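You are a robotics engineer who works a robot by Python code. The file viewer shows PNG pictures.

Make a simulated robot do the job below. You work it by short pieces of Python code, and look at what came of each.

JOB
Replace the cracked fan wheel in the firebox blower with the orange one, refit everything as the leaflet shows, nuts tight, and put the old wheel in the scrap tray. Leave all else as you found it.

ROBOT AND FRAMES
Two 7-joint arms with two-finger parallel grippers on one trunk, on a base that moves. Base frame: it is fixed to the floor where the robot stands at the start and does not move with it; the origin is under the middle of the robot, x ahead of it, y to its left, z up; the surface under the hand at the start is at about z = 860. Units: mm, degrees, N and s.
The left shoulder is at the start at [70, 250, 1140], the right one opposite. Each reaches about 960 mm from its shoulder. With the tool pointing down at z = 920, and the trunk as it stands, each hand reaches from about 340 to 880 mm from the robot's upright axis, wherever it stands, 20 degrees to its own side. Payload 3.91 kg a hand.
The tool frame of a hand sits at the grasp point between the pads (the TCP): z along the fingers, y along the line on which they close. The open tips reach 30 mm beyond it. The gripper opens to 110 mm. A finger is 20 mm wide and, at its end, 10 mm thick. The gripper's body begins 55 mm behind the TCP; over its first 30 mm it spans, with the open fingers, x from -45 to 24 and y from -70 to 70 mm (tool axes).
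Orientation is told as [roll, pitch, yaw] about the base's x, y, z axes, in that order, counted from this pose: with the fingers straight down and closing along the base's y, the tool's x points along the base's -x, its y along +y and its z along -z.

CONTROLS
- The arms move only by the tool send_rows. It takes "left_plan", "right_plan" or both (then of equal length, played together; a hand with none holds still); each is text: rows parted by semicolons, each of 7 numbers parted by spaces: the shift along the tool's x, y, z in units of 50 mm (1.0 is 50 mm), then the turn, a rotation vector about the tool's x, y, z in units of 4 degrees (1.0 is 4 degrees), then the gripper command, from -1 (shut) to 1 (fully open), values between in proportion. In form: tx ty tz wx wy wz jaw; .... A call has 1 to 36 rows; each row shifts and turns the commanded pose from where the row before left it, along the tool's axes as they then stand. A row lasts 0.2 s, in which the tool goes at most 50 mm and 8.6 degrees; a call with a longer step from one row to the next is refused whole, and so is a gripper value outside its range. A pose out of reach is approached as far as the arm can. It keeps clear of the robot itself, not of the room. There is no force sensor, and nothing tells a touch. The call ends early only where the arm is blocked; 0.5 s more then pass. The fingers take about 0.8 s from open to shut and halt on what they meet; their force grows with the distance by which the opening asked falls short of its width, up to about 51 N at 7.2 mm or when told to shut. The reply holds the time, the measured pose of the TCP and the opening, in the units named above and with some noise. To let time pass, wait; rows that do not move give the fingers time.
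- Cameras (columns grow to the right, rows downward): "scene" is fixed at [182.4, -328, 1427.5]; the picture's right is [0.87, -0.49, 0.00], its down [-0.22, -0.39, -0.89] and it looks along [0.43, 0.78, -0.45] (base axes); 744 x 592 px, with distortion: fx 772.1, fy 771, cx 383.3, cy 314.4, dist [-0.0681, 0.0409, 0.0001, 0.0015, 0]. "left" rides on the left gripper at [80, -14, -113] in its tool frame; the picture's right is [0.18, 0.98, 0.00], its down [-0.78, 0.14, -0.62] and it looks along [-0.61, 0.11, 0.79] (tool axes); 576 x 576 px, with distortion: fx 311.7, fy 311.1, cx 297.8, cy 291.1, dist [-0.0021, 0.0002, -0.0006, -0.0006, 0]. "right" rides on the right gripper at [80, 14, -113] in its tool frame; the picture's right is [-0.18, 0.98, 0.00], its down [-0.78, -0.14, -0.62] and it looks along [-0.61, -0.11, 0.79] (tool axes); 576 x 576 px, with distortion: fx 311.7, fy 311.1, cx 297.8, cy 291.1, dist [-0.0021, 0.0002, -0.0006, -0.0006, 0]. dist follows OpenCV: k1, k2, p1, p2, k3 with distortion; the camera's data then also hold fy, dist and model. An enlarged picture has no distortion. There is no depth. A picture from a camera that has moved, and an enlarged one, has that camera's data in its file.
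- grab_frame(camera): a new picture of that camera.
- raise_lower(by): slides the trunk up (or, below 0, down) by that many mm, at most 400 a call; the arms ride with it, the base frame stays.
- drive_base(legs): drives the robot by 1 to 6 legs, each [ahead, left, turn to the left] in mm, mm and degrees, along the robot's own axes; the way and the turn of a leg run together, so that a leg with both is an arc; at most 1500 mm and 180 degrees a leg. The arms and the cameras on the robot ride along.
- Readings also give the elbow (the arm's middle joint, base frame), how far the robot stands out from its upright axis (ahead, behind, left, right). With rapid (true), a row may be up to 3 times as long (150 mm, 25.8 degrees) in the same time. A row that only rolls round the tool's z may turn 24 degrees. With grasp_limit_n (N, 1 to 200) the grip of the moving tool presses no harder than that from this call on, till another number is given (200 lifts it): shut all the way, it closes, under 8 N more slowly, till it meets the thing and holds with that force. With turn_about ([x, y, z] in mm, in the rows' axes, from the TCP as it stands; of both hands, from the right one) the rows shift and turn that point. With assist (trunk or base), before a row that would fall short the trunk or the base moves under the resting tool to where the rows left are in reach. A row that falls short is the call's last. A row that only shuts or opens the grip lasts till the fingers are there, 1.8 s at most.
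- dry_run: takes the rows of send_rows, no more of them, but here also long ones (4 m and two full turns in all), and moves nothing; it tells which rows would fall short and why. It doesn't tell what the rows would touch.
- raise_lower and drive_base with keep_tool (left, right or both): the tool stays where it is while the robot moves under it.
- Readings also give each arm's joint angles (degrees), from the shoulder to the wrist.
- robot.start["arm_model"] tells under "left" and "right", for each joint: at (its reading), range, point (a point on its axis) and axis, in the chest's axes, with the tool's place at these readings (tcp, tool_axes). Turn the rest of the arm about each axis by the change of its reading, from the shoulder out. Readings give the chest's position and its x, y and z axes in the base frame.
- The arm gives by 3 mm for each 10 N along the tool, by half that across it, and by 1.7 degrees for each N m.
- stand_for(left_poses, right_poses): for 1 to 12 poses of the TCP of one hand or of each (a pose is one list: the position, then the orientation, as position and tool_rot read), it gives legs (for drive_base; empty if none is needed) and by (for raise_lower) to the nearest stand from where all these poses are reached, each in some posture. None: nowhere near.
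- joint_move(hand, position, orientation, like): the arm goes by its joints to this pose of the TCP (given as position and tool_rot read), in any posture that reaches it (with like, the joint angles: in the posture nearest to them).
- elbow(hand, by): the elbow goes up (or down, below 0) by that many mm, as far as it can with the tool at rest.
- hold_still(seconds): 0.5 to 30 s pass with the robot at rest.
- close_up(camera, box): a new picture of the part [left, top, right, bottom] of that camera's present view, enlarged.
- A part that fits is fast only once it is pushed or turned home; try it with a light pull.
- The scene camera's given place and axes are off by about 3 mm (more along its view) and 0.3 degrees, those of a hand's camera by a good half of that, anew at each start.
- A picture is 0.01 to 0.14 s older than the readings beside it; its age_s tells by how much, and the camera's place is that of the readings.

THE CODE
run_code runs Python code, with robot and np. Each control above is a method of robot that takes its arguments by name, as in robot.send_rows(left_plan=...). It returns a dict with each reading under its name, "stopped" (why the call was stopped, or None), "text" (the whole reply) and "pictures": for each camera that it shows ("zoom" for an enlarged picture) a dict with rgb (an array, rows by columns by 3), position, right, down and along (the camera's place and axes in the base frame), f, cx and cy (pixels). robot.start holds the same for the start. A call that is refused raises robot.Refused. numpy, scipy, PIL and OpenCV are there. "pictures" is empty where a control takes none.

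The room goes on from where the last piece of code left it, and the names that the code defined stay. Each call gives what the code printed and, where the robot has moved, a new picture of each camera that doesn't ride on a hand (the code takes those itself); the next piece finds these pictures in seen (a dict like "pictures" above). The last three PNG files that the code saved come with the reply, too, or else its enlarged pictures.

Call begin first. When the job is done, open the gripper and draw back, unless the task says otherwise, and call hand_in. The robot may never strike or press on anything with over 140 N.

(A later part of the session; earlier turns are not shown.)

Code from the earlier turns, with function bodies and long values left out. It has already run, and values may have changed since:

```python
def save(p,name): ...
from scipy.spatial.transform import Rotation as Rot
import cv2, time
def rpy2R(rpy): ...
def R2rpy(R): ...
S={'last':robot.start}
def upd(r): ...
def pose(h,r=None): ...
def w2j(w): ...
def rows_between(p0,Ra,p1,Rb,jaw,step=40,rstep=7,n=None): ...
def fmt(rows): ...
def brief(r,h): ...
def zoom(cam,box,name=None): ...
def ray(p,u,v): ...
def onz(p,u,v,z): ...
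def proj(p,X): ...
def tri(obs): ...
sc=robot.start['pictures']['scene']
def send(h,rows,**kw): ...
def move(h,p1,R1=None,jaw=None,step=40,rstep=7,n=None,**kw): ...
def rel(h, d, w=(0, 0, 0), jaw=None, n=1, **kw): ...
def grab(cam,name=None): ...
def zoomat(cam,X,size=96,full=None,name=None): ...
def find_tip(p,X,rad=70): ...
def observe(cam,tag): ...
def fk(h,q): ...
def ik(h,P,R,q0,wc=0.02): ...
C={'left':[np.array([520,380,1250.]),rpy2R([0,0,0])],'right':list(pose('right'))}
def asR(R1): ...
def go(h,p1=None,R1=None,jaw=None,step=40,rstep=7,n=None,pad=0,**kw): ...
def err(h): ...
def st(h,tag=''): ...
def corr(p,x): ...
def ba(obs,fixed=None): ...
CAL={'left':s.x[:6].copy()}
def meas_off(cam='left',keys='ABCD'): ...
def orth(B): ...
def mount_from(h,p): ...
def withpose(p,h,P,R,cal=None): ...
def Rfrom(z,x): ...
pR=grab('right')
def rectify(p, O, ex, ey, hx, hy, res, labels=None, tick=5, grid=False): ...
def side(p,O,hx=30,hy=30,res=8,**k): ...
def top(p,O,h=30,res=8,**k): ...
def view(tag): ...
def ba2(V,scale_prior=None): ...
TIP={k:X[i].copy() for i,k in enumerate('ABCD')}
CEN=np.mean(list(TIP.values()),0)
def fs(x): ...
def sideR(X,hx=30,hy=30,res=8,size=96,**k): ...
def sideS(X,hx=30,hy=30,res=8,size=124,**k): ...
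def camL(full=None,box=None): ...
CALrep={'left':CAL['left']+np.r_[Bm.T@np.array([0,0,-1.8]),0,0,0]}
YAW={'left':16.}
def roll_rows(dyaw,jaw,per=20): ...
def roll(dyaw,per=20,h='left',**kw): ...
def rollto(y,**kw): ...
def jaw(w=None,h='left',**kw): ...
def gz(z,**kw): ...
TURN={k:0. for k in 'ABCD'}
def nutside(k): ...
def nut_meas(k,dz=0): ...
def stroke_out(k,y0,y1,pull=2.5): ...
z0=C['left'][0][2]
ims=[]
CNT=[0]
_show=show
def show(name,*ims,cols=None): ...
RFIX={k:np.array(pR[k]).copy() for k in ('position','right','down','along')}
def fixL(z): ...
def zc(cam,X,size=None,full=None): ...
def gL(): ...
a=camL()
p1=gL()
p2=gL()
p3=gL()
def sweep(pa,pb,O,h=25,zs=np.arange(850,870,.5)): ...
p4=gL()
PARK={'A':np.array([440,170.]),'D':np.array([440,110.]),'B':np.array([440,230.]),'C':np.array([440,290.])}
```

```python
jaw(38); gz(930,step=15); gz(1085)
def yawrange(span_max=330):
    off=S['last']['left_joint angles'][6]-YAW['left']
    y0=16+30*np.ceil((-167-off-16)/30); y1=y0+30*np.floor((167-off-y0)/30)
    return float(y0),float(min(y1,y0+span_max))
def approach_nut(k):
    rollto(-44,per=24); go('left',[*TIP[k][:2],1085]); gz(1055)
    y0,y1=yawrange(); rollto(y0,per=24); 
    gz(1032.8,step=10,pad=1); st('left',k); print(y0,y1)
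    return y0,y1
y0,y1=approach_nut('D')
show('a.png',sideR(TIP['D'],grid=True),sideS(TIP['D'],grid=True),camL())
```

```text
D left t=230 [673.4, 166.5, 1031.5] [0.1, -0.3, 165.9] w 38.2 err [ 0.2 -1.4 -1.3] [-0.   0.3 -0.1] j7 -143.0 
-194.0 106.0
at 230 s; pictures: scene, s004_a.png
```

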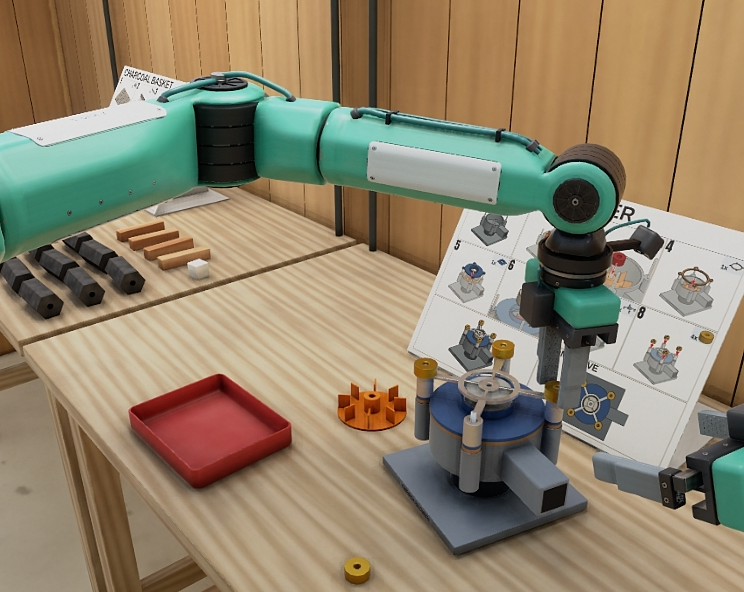

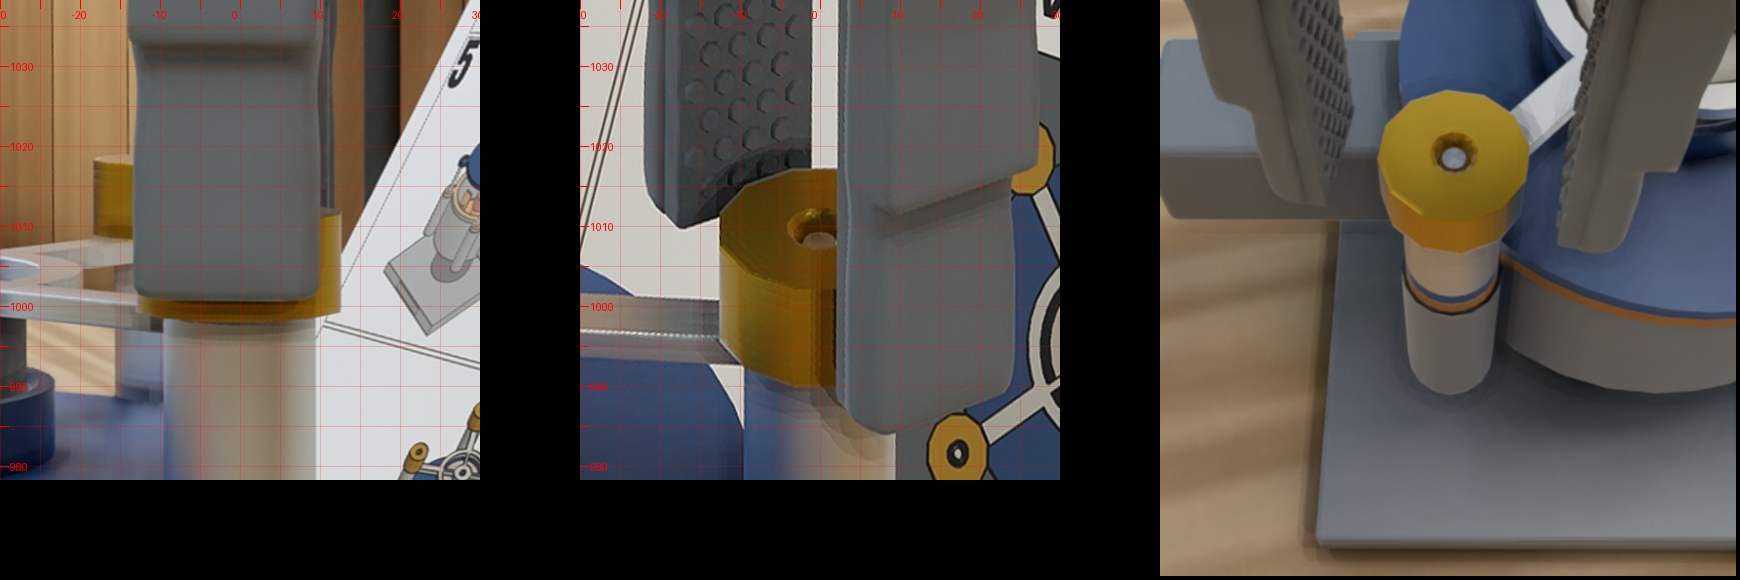

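```python
def strokes(k,y0,y1,n,first_slow=True):
    for i in range(n):
        rollto(y0,per=24); gz(1032.3+TURN[k]/360); jaw(); w=S['last']['left_gripper_width']
        if TURN[k]==0: roll(30,per=8)
        rollto(y1,per=23); TURN[k]+=y1-y0; st('left','%s %.2f w0 %.1f'%(k,TURN[k]/360,w))
        jaw(34)
strokes('D',y0,y1,4)
rollto(y0,per=24); gz(1032.3+TURN['D']/360); jaw(); gz(1032.3+TURN['D']/360+4,pad=1)
ims=[]
for i in range(6):
    if i: roll(60); TURN['D']+=60
    ims.append(sideR(TIP['D']-[0,0,2],16,14,10,grid=True)); st('left',TURN['D']/360)
show('a.png',*ims,cols=3)
```

```text
D 0.83 w0 24.0 left t=236 [673.3, 168.6, 1031.0] [0.0, -0.2, 106.0] w 24.0 err [ 0.1  0.7 -1.3] [ 0.2  0.1 -0. ] j7 157.4 
D 1.67 w0 24.2 left t=244 [672.8, 168.7, 1031.9] [0.1, -0.1, 106.0] w 24.2 err [-0.4  0.8 -1.2] [0.1 0.1 0. ] j7 157.4 
D 2.50 w0 23.9 left t=253 [673.3, 167.4, 1032.8] [0.2, 0.2, 106.0] w 23.9 err [ 0.1 -0.5 -1.2] [-0.2  0.1 -0. ] j7 157.0 
D 3.33 w0 24.1 left t=261 [672.6, 167.4, 1034.0] [0.1, -0.1, 106.0] w 24.1 err [-0.6 -0.5 -0.8] [0.1 0.1 0. ] j7 157.2 
3.3333333333333335 left t=266 [671.3, 168.2, 1034.7] [0.0, -0.4, 165.9] w 23.9 err [-1.9  0.3 -4.9] [ 0.1  0.4 -0.1] j7 -142.9 
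3.5 left t=267 [673.0, 167.7, 1034.5] [-0.2, -0.4, -134.3] w 23.9 err [-0.2 -0.2 -5.1] [-0.1  0.4 -0.3] j7 -83.2 
3.6666666666666665 left t=268 [672.9, 167.7, 1034.7] [-0.3, 0.1, -74.3] w 23.9 err [-0.3 -0.2 -4.9] [ 0.   0.3 -0.3] j7 -23.2 
3.8333333333333335 left t=269 [672.9, 167.7, 1034.8] [-0.2, 0.1, -14.3] w 23.9 err [-0.3 -0.2 -4.8] [-0.2  0.1 -0.3] j7 36.6 
4.0 left t=270 [672.8, 167.7, 1035.0] [-0.1, 0.0, 45.9] w 23.9 err [-0.4 -0.2 -4.6] [-0.1 -0.1 -0.1] j7 96.5 
4.166666666666667 left t=271 [673.5, 167.8, 1038.1] [0.3, 0.0, 105.8] w 23.9 err [ 0.3 -0.1 -1.5] [-0.1  0.3 -0.2] j7 156.2
at 271 s; pictures: scene, s005_a.png
```

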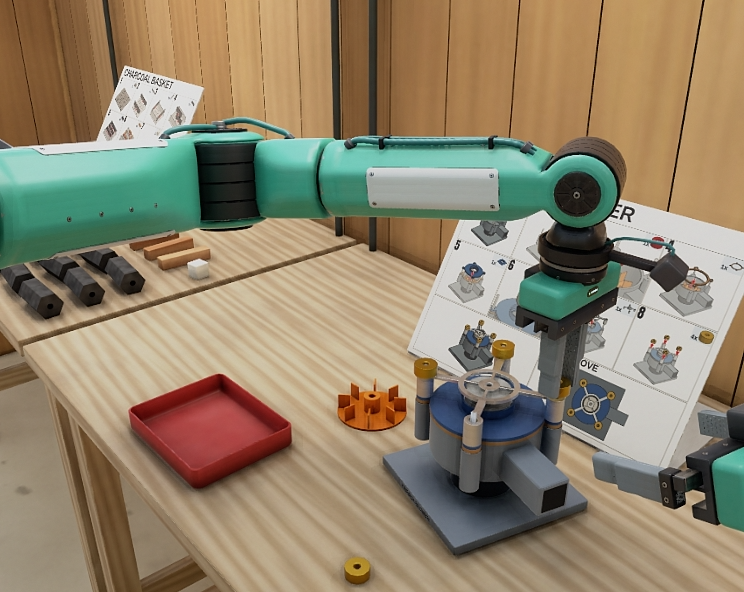

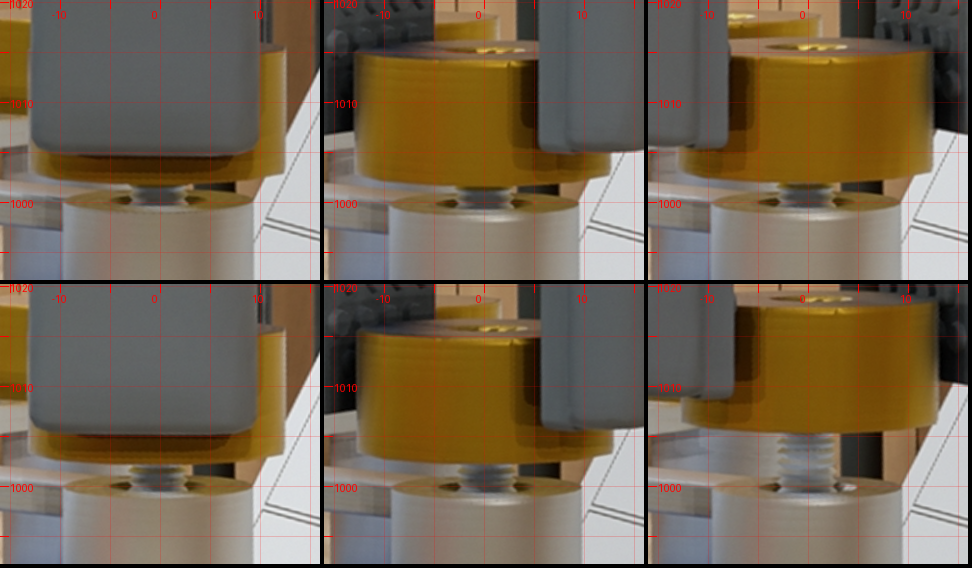

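```python
def park_nut(k):
    gz(1060,step=8); gz(1085); rollto(46,per=24)
    go('left',[*PARK[k],1085]); gz(915); gz(899,step=8); gz(893.3,step=3,pad=1); st('left','park '+k)
    im=camL(); jaw(38); gz(930,step=15); gz(1085); return im
def unscrew(k):
    y0,y1=approach_nut(k)
    n=int(np.ceil(4.15*360/(y1-y0)))-1
    strokes(k,y0,y1,n)
    rollto(y0,per=24); gz(1032.3+TURN[k]/360); jaw(); gz(1032.3+TURN[k]/360+2.5)
    rollto(y1,per=23); TURN[k]+=y1-y0; st('left','last %.2f'%(TURN[k]/360))
    gz(1042,pad=1); st('left')
im=park_nut('D')
unscrew('C')
show('a.png',im,sideR(TIP['C'],grid=True),camL())
```

```text
park D left t=280 [440.0, 110.8, 893.2] [0.2, 0.0, 45.9] w 23.9 err [ 0.   0.8 -0.1] [ 0.1  0.1 -0.1] j7 128.4 
C left t=290 [680.7, 268.4, 1030.4] [0.1, -0.2, 165.5] w 37.7 err [ 0.6  0.7 -2.4] [-0.   0.2 -0.5] j7 -153.3 
-194.0 106.0
C 0.83 w0 24.2 left t=295 [679.6, 266.8, 1029.4] [0.1, 0.1, 106.0] w 24.2 err [-0.5 -0.9 -2.9] [-0.1  0.1 -0. ] j7 146.0 
C 1.67 w0 24.0 left t=304 [679.6, 268.0, 1030.2] [0.1, 0.1, 105.6] w 24.0 err [-0.5  0.3 -2.9] [-0.1  0.1 -0.4] j7 145.5 
C 2.50 w0 24.1 left t=312 [679.9, 269.1, 1031.9] [0.0, 0.1, 105.6] w 24.1 err [-0.2  1.4 -2.1] [-0.1 -0.  -0.4] j7 145.6 
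C 3.33 w0 24.0 left t=320 [680.2, 266.6, 1033.2] [0.1, 0.1, 105.7] w 24.0 err [ 0.1 -1.1 -1.6] [-0.1  0.1 -0.3] j7 145.8 
last 4.17 left t=328 [679.8, 266.1, 1034.1] [0.2, -0.3, 105.5] w 24.2 err [-0.3 -1.6 -4. ] [ 0.2  0.3 -0.5] j7 145.8 
 left t=329 [679.9, 267.0, 1039.2] [0.1, -0.3, 105.3] w 24.2 err [-0.2 -0.7 -2.8] [ 0.3  0.2 -0.7] j7 145.5
at 329 s; pictures: scene, s006_a.png
```

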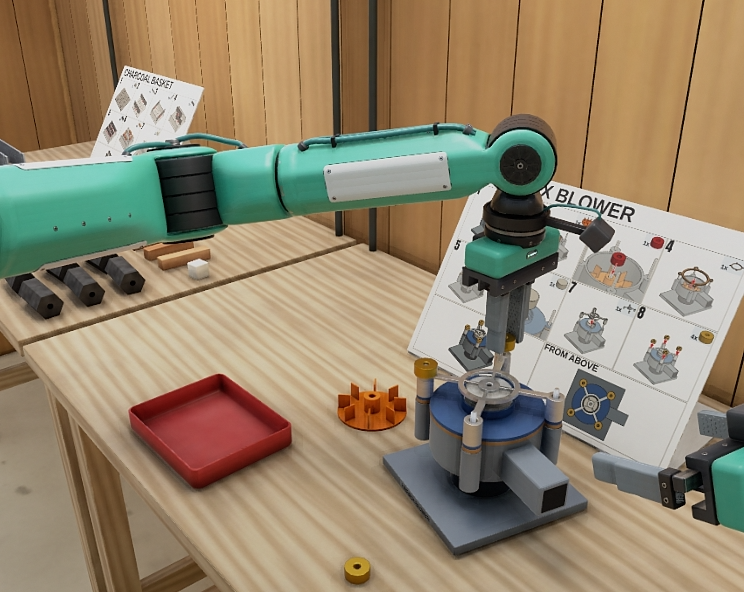

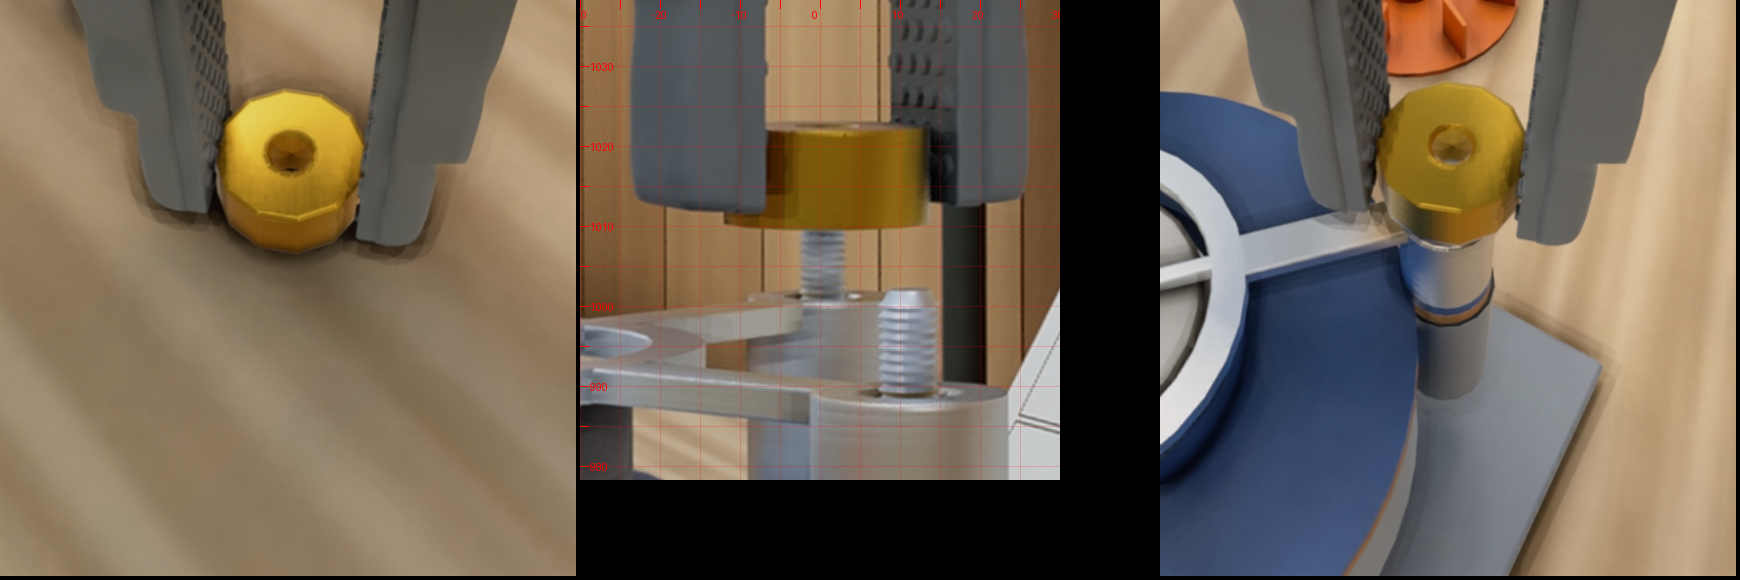

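```python
im=park_nut('C')
unscrew('B')
show('a.png',im,sideR(TIP['B'],grid=True),camL())
```

```text
park C left t=336 [441.0, 292.4, 892.5] [0.1, 0.0, 45.5] w 24.2 err [ 1.   2.4 -0.8] [ 0.1  0.1 -0.5] j7 104.6 
B left t=346 [579.2, 275.6, 1029.7] [0.1, -0.4, 165.6] w 38.3 err [-0.8  1.  -3.1] [ 0.   0.4 -0.4] j7 -143.1 
-194.0 106.0
B 0.83 w0 24.0 left t=351 [580.6, 276.9, 1030.6] [0.2, -0.1, 105.9] w 24.0 err [ 0.6  2.3 -1.7] [ 0.   0.2 -0.1] j7 155.9 
B 1.67 w0 24.0 left t=359 [579.5, 275.9, 1032.3] [0.0, 0.1, 105.8] w 24.0 err [-0.5  1.3 -0.8] [-0.1 -0.  -0.2] j7 155.8 
B 2.50 w0 24.3 left t=367 [579.5, 275.7, 1032.1] [0.2, 0.0, 105.8] w 24.3 err [-0.5  1.1 -1.9] [-0.1  0.2 -0.2] j7 155.8 
B 3.33 w0 24.0 left t=375 [580.2, 275.6, 1034.0] [0.0, 0.2, 105.8] w 24.0 err [ 0.2  1.  -0.8] [-0.2 -0.1 -0.2] j7 155.9 
last 4.17 left t=384 [581.7, 274.0, 1035.3] [0.2, 0.1, 105.6] w 24.1 err [ 1.7 -0.6 -2.8] [-0.2  0.2 -0.4] j7 155.8 
 left t=384 [579.7, 274.4, 1040.5] [0.2, 0.1, 105.3] w 24.1 err [-0.3 -0.2 -1.5] [-0.2  0.2 -0.7] j7 155.8
at 384 s; pictures: scene, s007_a.png
```

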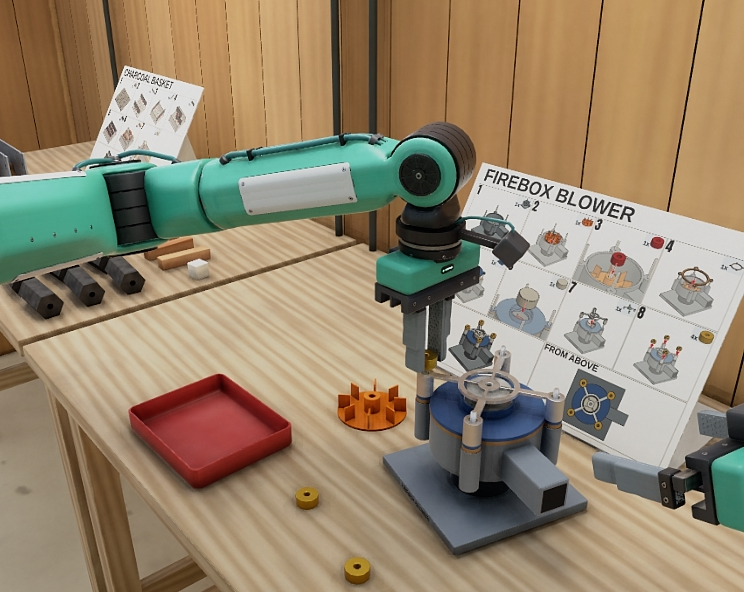

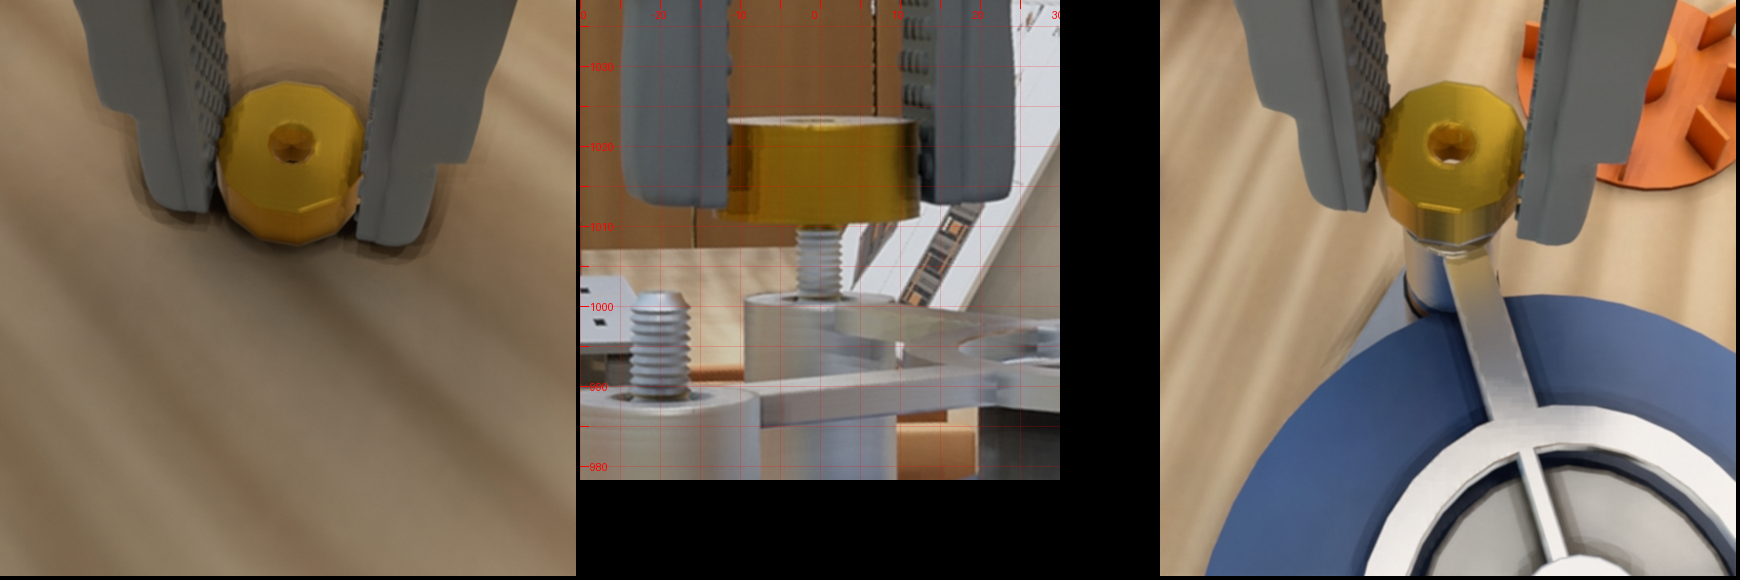

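```python
im=park_nut('B')
rollto(-4,per=24); go('left',[CEN[0],CEN[1],1085],jaw=w2j(90),pad=1); st('left')
pL=grab('left')
z=zc('left',CEN-[0,0,10],200,full=pL)
show('a.png',top(z,[CEN[0],CEN[1],998],70,7,grid=True))
go('left',[520,620,1200]); st('left'); p=gL()
show('b.png',rectify(p,[560,560,860],[1,0,0],[0,1,0],350,400,1.2,(560,560,1,1),tick=25,grid=True),rectify(corr(seen['scene'],CAL['scene']),[560,560,860],[1,0,0],[0,1,0],350,400,1.2,(560,560,1,1),tick=25,grid=True))
```

```text
park B left t=391 [441.5, 233.4, 891.9] [0.1, 0.1, 45.6] w 24.1 err [ 1.5  3.4 -1.4] [-0.   0.1 -0.4] j7 113.4 
 left t=397 [626.9, 221.5, 1084.6] [0.0, 0.0, -4.6] w 90.5 err [ 0.2  0.3 -0.4] [ 0.   0.  -0.6] j7 47.6 
 left t=400 [528.5, 619.2, 1197.6] [0.0, 0.0, -4.6] w 90.5 err [ 8.5 -0.8 -2.4] [ 0.   0.  -0.6] j7 1.4
at 400 s; pictures: scene, s008_a.png, s009_b.png
```

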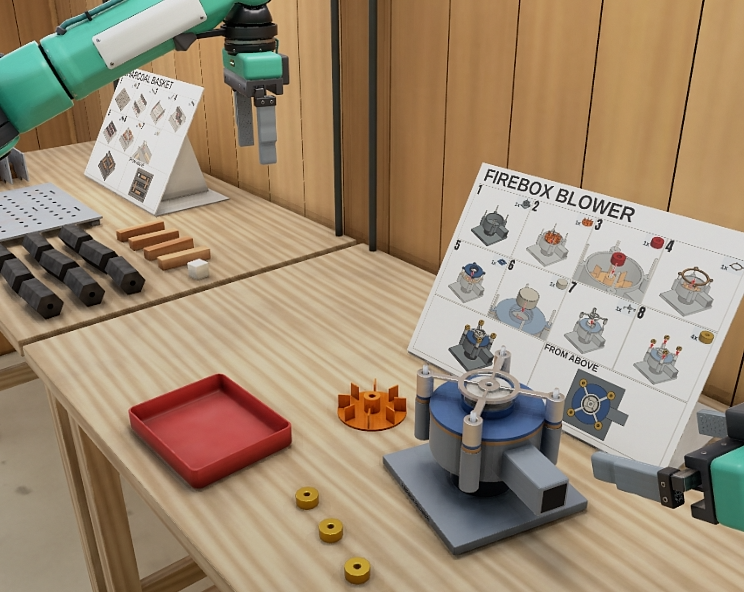

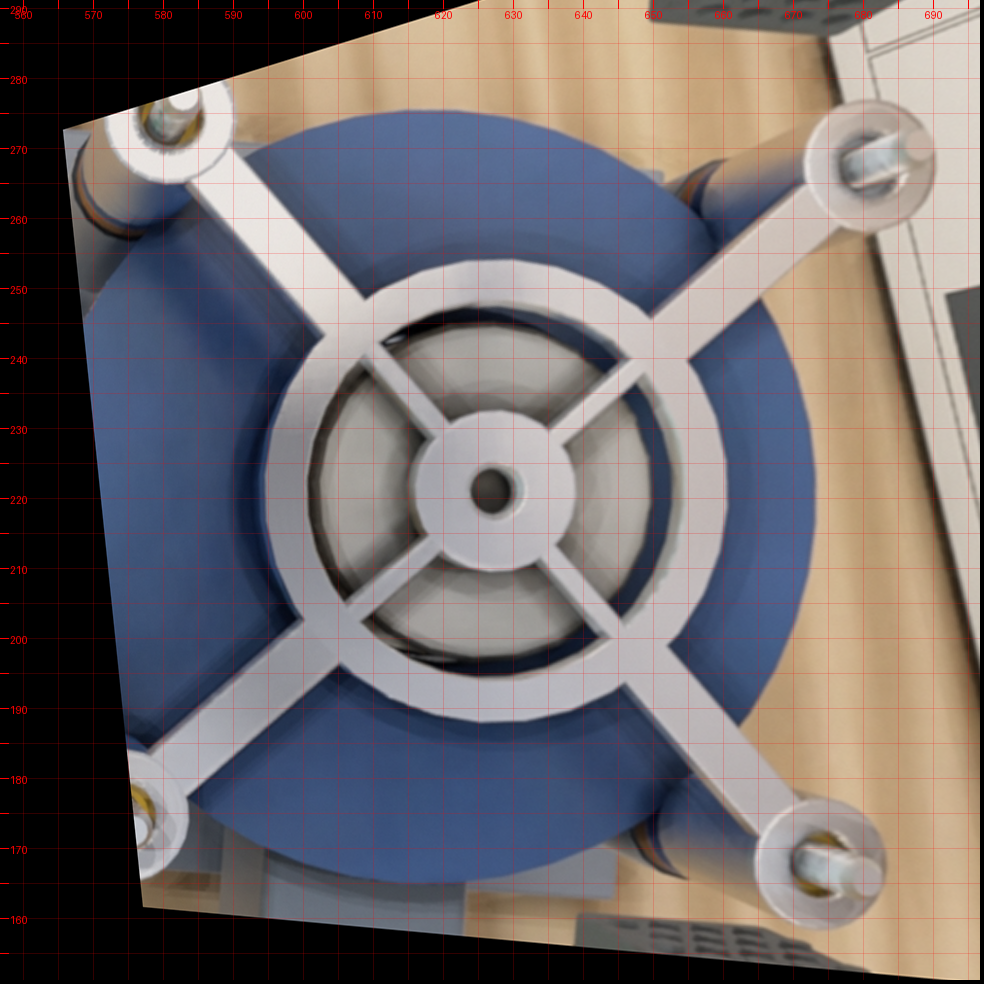

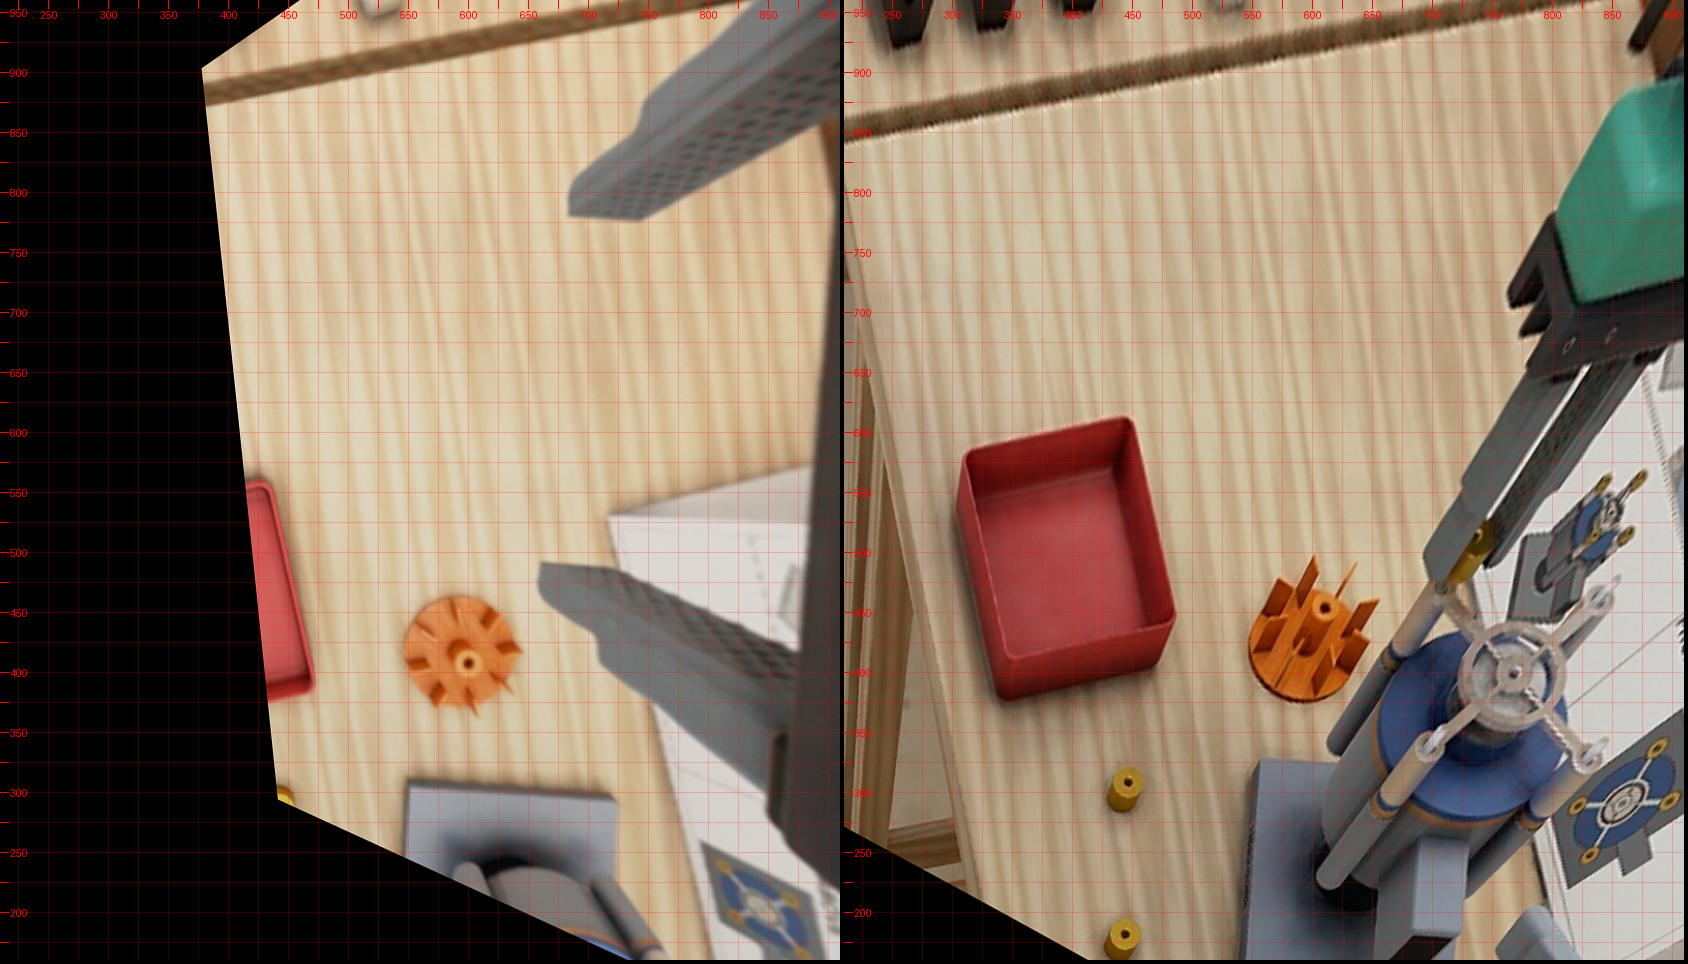

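```python
upd(robot.hold_still(seconds=1)); st('left'); print(S['last']['text'])
for P in ([520,620,1100],[560,620,1000],[560,620,1100],[600,400,1100],[CEN[0],CEN[1],1085]):
    go('left',P,pad=1); st('left'); print(S['last']['chest position'],S['last']['left_joint angles'])
```

```text
left t=401 [528.0, 619.0, 1197.2] [0.0, 0.0, -4.6] w 90.5 err [ 8.  -1.  -2.8] [ 0.   0.  -0.6] j7 1.5 
time: 400.9
left_position: [528.0, 619.0, 1197.2]
left_tool_rot: [0.0, 0.0, -4.6]
left_gripper_width: 90.5
left_joint angles: [85.1, 76.2, -61.7, 83.5, 85.8, -113.2, 1.5]
left_elbow: [182.9, 633.7, 1245.8]
right_position: [628.1, -20.2, 1070.0]
right_tool_rot: [-0.1, -67.9, 90.1]
right_gripper_width: 109.8
right_joint angles: [63.9, 35.9, -67.0, 91.8, 121.3, -48.5, -57.9]
right_elbow: [373.3, -470.3, 1103.1]
trunk travel left (down, up): [-680.0, 260.0]
robot x, y, heading: [0.9, 3.1, 0.1]
stands out: [698.0, 290.0, 701.0, 552.0]
chest position: [4.6, 1.7, 1245.3]
chest axes: [[1.0, 0.0, -0.0037], [0.0, 1.0, -0.0013], [0.0037, 0.0013, 1.0]]
 left t=402 [527.3, 621.9, 1094.7] [0.0, -0.1, -4.6] w 90.5 err [ 7.3  1.9 -5.3] [-0.  -0.1 -0.6] j7 1.6 
[4.3, 1.6, 1245.3] [73.9, 79.8, -64.5, 87.0, 86.5, -99.3, 1.6]
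 left t=404 [565.4, 622.9, 994.7] [0.0, 0.0, -4.6] w 90.5 err [ 5.4  2.9 -5.3] [ 0.   0.  -0.6] j7 -0.4 
[5.7, 1.8, 1248.7] [66.2, 73.8, -67.9, 79.2, 83.7, -87.8, -0.4]
 left t=405 [562.4, 623.4, 1099.1] [0.0, -0.1, -4.6] w 90.5 err [ 2.4  3.4 -0.9] [-0.  -0.1 -0.6] j7 -0.1 
[5.0, 1.1, 1239.8] [74.7, 74.0, -62.4, 80.2, 83.5, -101.8, -0.1]
 left t=407 [601.5, 402.0, 1098.3] [0.0, -0.1, -4.6] w 90.5 err [ 1.5  2.  -1.7] [-0.  -0.1 -0.6] j7 29.1 
[4.7, 1.5, 1242.4] [76.2, 58.9, -63.7, 95.1, 83.8, -104.7, 29.1]
 left t=409 [632.3, 223.7, 1084.5] [-0.1, 0.1, -4.7] w 90.5 err [ 5.6  2.5 -0.5] [-0.1  0.1 -0.7] j7 46.7 
[5.9, 1.0, 1243.2] [80.5, 40.0, -71.2, 93.4, 83.1, -102.9, 46.7]
at 409 s; pictures: scene
```

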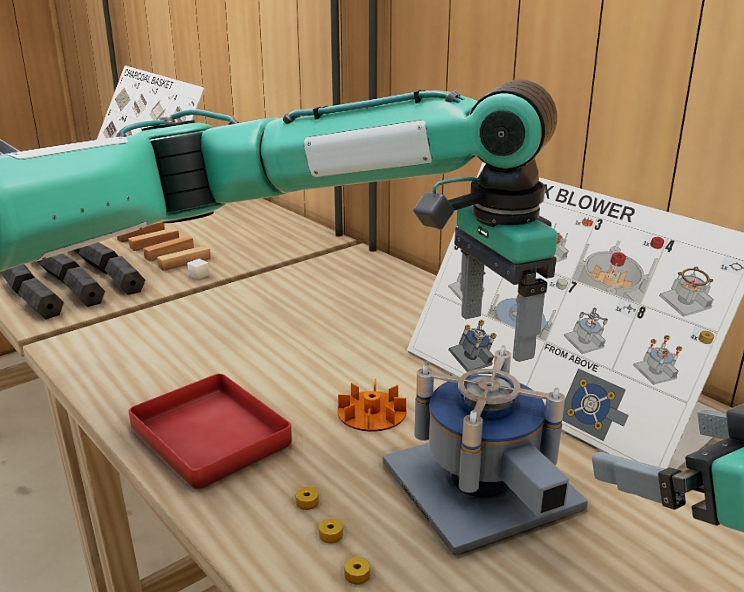

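```python
def est():
    p=grab('left'); Pm,Rm=pose('left')
    Pc=p['position']-Rm@np.array([80,-14.4,-113.])
    return (Pm+Pc)/2,Rm
def settle(tol=0.9,tolz=1.0,it=5,tola=0.35,verbose=False):
    Pt,Rt=C['left'][0].copy(),C['left'][1].copy()
    for i in range(it):
        P,R=est(); e=P-Pt; a=Rot.from_matrix(R@Rt.T).as_rotvec(degrees=True)
        if verbose: print('  settle',e.round(1),a.round(1))
        if np.hypot(*e[:2])<tol and abs(e[2])<tolz and np.abs(a).max()<tola: break
        g=0.9 if np.linalg.norm(e)>3 else 0.65
        a2=np.where(np.abs(a)>tola*0.8,a*0.7,0)
        C['left']=[Pt+e*g,Rot.from_rotvec(a2,degrees=True).as_matrix()@Rt]
        go('left',Pt,Rt,pad=1)
    return e,a
print(settle(verbose=True))
jaw(82); gz(1040,step=15,pad=1); print(settle(verbose=True))
gz(1018,step=8,pad=1); print(settle(verbose=True)); st('left')
pL=grab('left')
show('a.png',sideR([*CEN[:2],995],45,30,7,size=110,grid=True),top(zc('left',CEN-[0,0,10],330,full=pL),[CEN[0],CEN[1],998],70,5,grid=True))
```

```text
settle [ 4.8  1.7 -1.3] [-0.1  0.1 -0.7]
  settle [-2.  -0.1 -1.4] [ 0.   0.2 -0.1]
  settle [-0.4 -0.5  1.3] [ 0.   0.2 -0.1]
  settle [ 0.1 -1.5 -0.3] [ 0.   0.  -0.1]
  settle [-0.7  0.  -1.1] [ 0.   0.  -0.1]
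(array([-0.69,  0.03, -1.1 ]), array([ 0. ,  0. , -0.1]))
  settle [-2.  -0.   0.4] [ 0.   0.1 -0.2]
  settle [-0.6 -0.3  0.2] [ 0.   0.2 -0.1]
(array([-0.64, -0.25,  0.16]), array([ 0.01,  0.2 , -0.1 ]))
  settle [-0.4  0.5  0.7] [ 0.   0.2 -0.2]
(array([-0.38,  0.48,  0.71]), array([ 0.01,  0.2 , -0.2 ]))
 left t=415 [626.2, 222.2, 1019.4] [0.0, 0.2, -4.2] w 82.4 err [-0.5  1.   1.4] [ 0.   0.2 -0.2] j7 47.3
at 415 s; pictures: scene, s010_a.png
```

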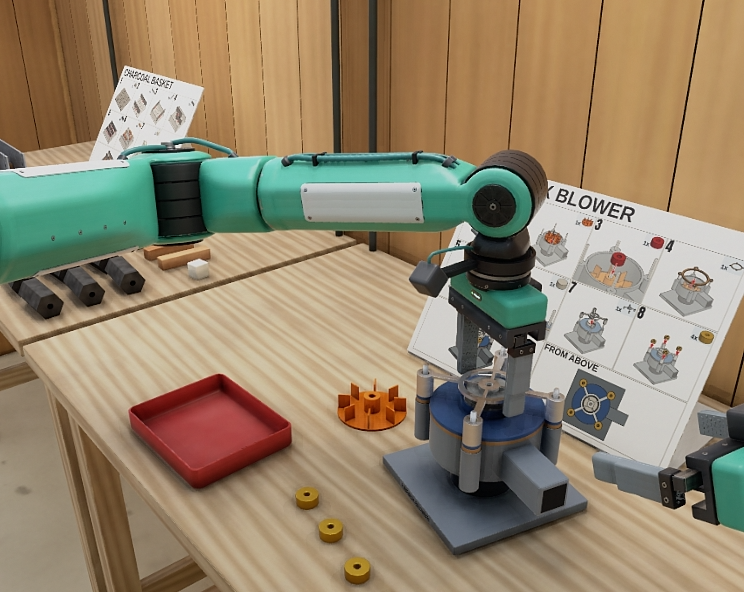

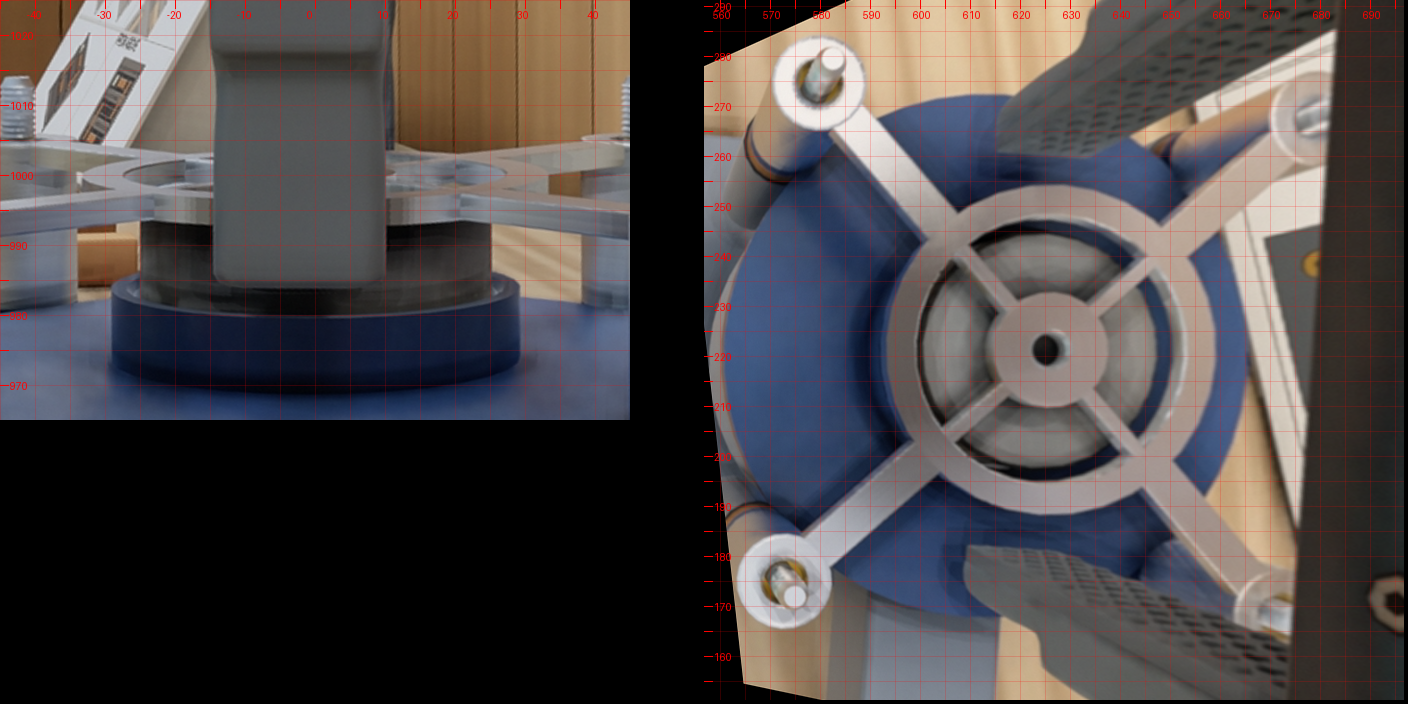

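```python
def flip(p): return p['rgb'][::-1,::-1]
def wideL(): return zoom('left',[100,0,476,376])
jaw(); st('left'); REF={'guard':wideL()}
gz(1024,step=2,pad=1); st('left'); a=sideR([*CEN[:2],995],70,35,6,size=170)
gz(1040,step=3,pad=1); st('left'); b=sideR([*CEN[:2],1005],70,35,6,size=170)
show('a.png',a,b,flip(REF['guard']),flip(wideL()),cols=2)
```

```text
left t=416 [625.9, 222.0, 1019.4] [0.0, 0.2, -4.1] w 65.0 err [-0.8  0.8  1.4] [ 0.   0.2 -0.1] j7 47.4 
 left t=417 [626.6, 221.4, 1024.4] [0.0, 0.3, -4.1] w 65.0 err [-0.1  0.2  0.4] [ 0.   0.3 -0.1] j7 47.4 
 left t=418 [625.7, 220.7, 1042.6] [0.0, 0.2, -4.1] w 65.0 err [-1.  -0.5  2.6] [ 0.   0.2 -0.1] j7 47.7
at 418 s; pictures: scene, s011_a.png
```

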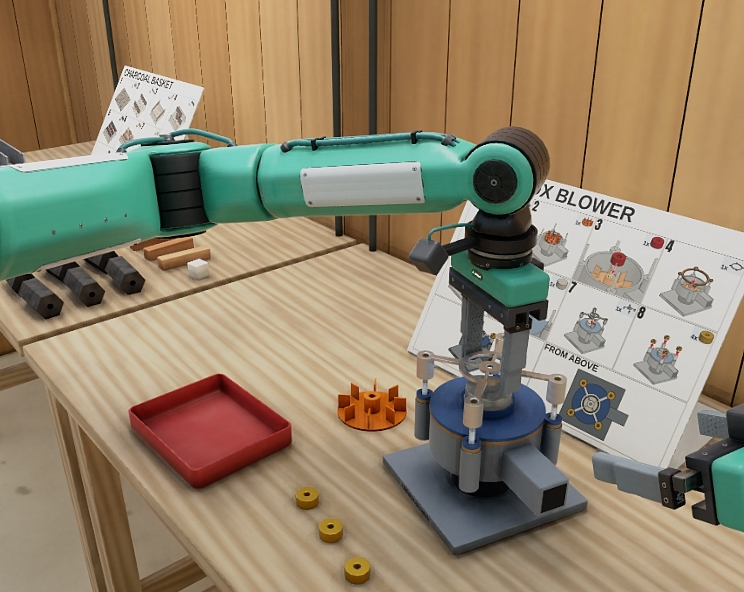

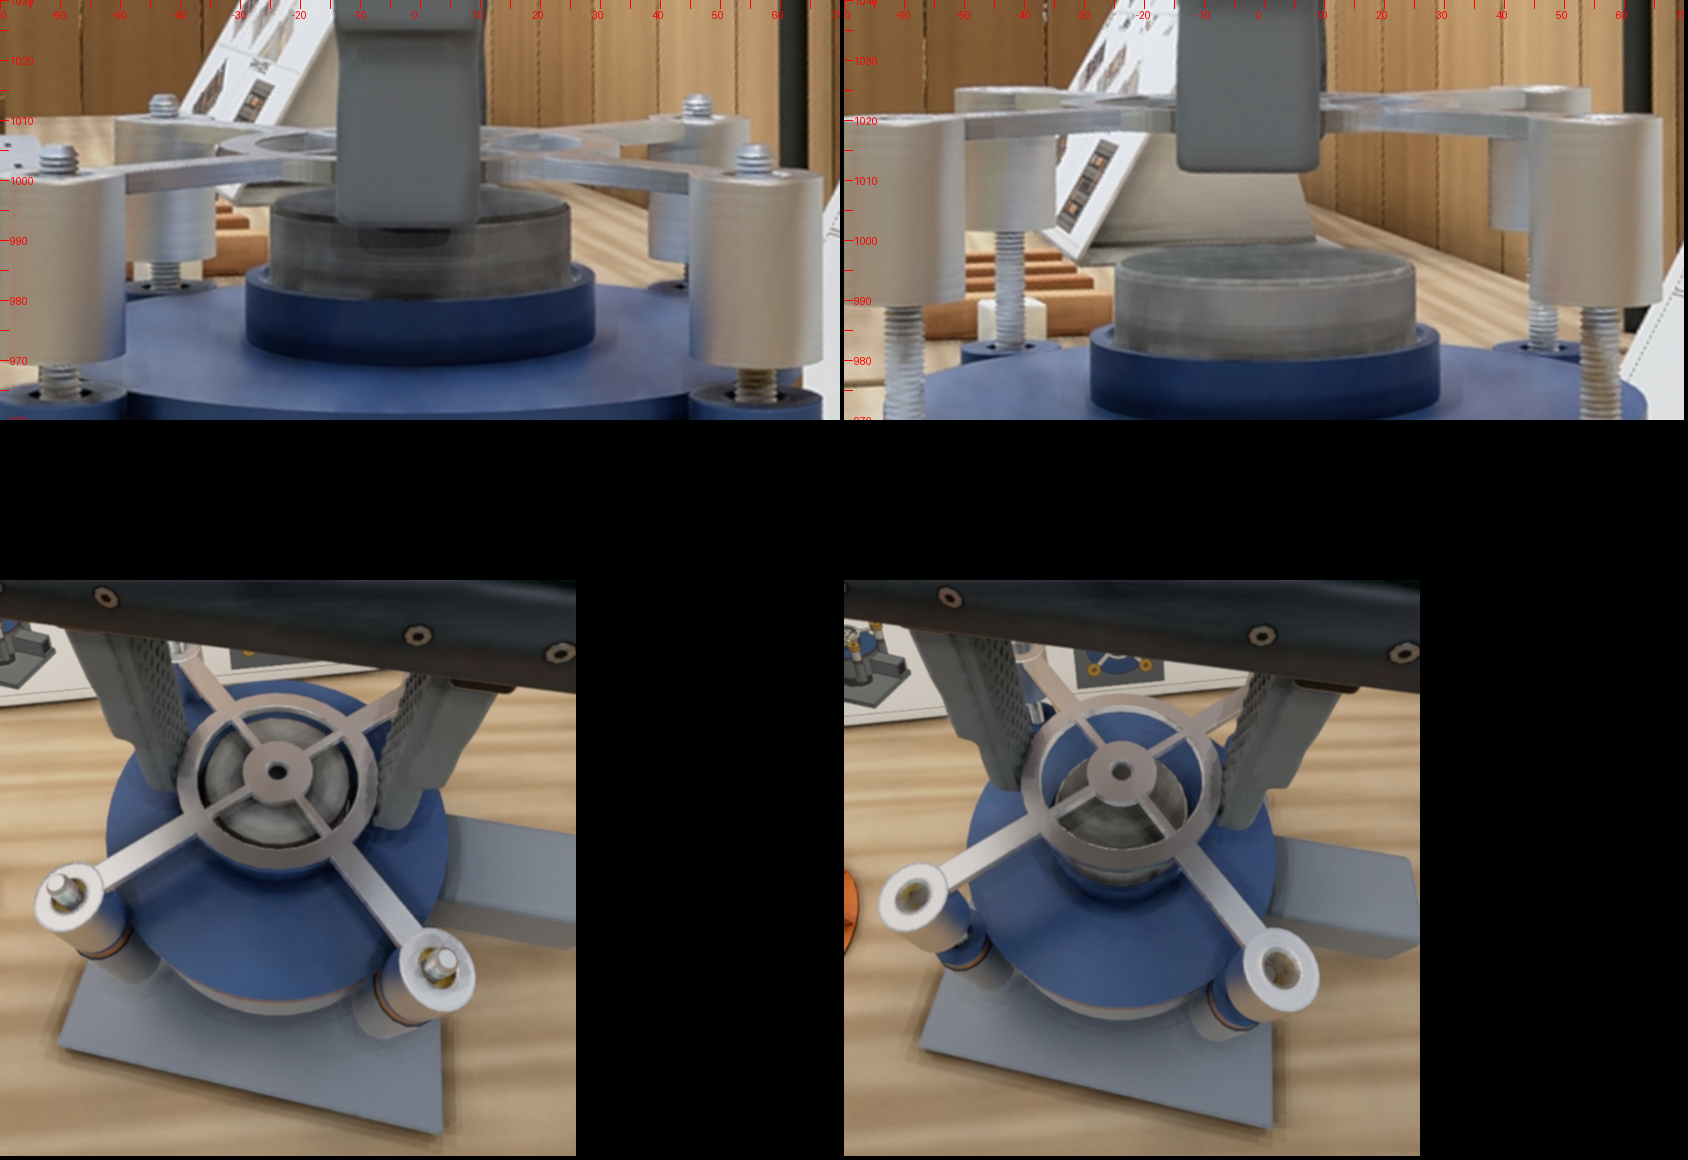

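```python
gz(1060,step=4,pad=1); st('left'); REF['guard_hover']=wideL(); REF['guard_hoverR']=sideR([*CEN[:2],1010],70,35,6,size=170)
gz(1100,step=20)
PARK['guard']=np.array([390,750.])
go('left',[*PARK['guard'],1100],step=30); gz(935,step=30,pad=1); print(settle()); st('left')
gz(912,step=6,pad=1); st('left')
for z in (909,907,905.5): gz(z,pad=1); print(z,(est()[0]-C['left'][0]).round(1))
show('a.png',REF['guard_hoverR'],flip(wideL()),sideS([*PARK['guard'],880],80,50,5))
```

```text
left t=420 [626.6, 221.4, 1062.0] [0.0, 0.3, -4.1] w 65.0 err [-0.1  0.2  2. ] [ 0.   0.3 -0.1] j7 47.9 
(array([-0.07, -0.26,  0.12]), array([ 0.22,  0.29, -0.1 ]))
 left t=430 [390.1, 750.2, 935.3] [0.2, 0.3, -4.1] w 65.0 err [0.1 0.2 0.3] [ 0.2  0.3 -0.1] j7 -17.0 
 left t=431 [388.9, 748.7, 910.4] [0.2, 0.3, -4.1] w 65.0 err [-1.1 -1.3 -1.6] [ 0.2  0.3 -0.1] j7 -17.1 
909 [-0.3 -0.9 -0.7]
907 [-0.7 -1.  -0.2]
905.5 [-1.1 -0.9  1. ]
at 433 s; pictures: scene
```

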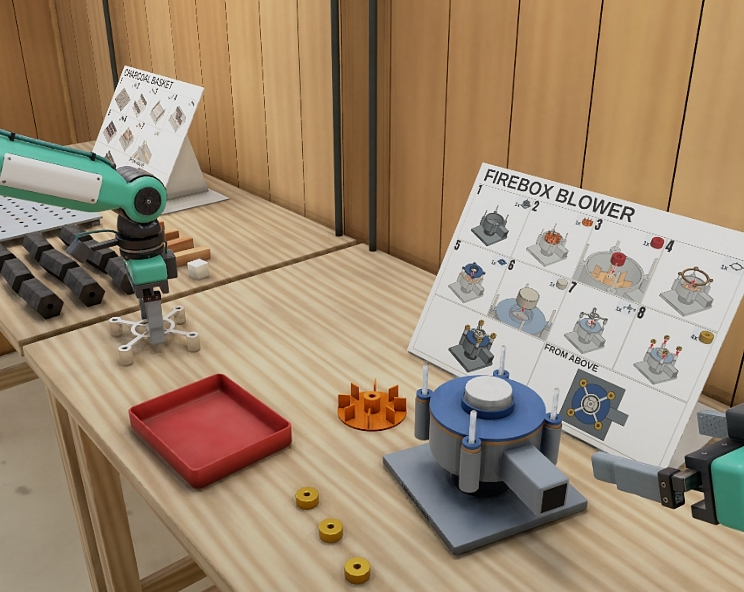

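View /workdir/runs/start0/s012_a.png

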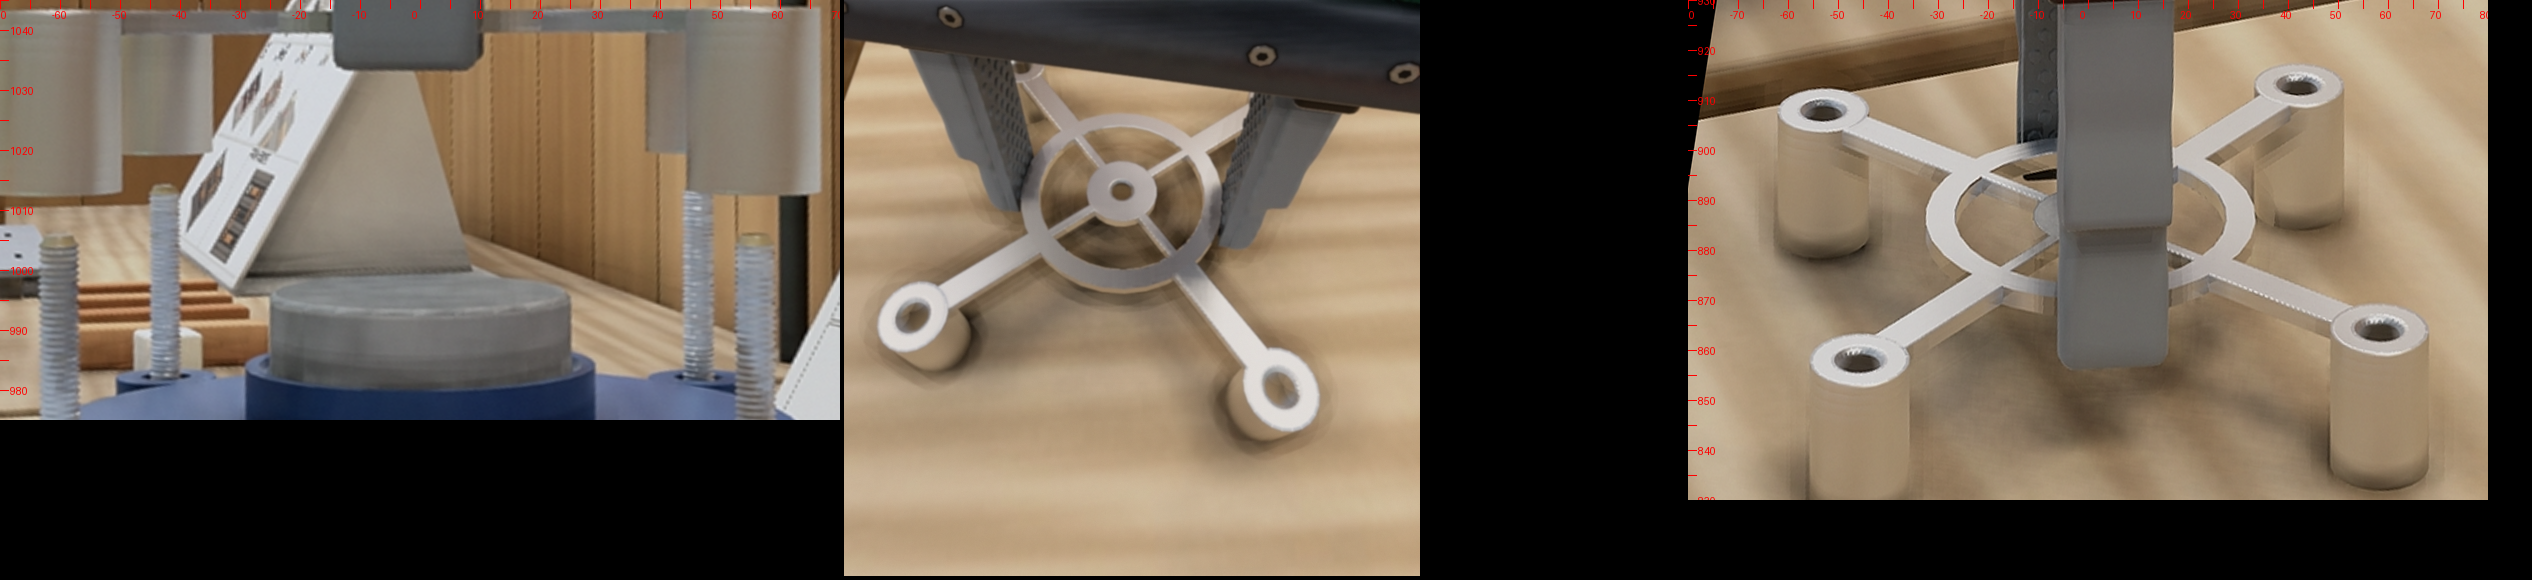

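```python
def show(name,*ims,cols=None):
    CNT[0]+=1
    W=max(i.shape[1] for i in ims)+4
    cols=min(cols or len(ims),max(1,1990//W))
    _show('s%03d_%s'%(CNT[0],name),*ims,cols=cols)
jaw(82); REF['guard_park']=(est()[0],wideL()); gz(950,step=15); gz(1100)
go('left',[CEN[0],CEN[1],1100],jaw=w2j(66)); gz(1045,pad=1); print(settle())
pL=grab('left'); a=top(zc('left',CEN-[0,0,20],260,full=pL),[CEN[0],CEN[1],993.5],65,6,grid=True)
gz(1015,step=8,pad=1); print(settle()); st('left')
show('a.png',a,sideR([*CEN[:2],990],45,30,8,size=110,grid=True),flip(wideL()),cols=2)
```

```text
(array([ 0.03,  0.89, -0.8 ]), array([ 0.28, -0.32, -0.2 ]))
(array([ 0.2 ,  0.72, -0.89]), array([-0.19,  0.11, -0.2 ]))
 left t=443 [627.1, 222.0, 1013.9] [-0.2, 0.1, -4.2] w 65.8 err [ 0.4  0.8 -1.1] [-0.2  0.1 -0.2] j7 47.2
at 443 s; pictures: scene, s013_a.png
```

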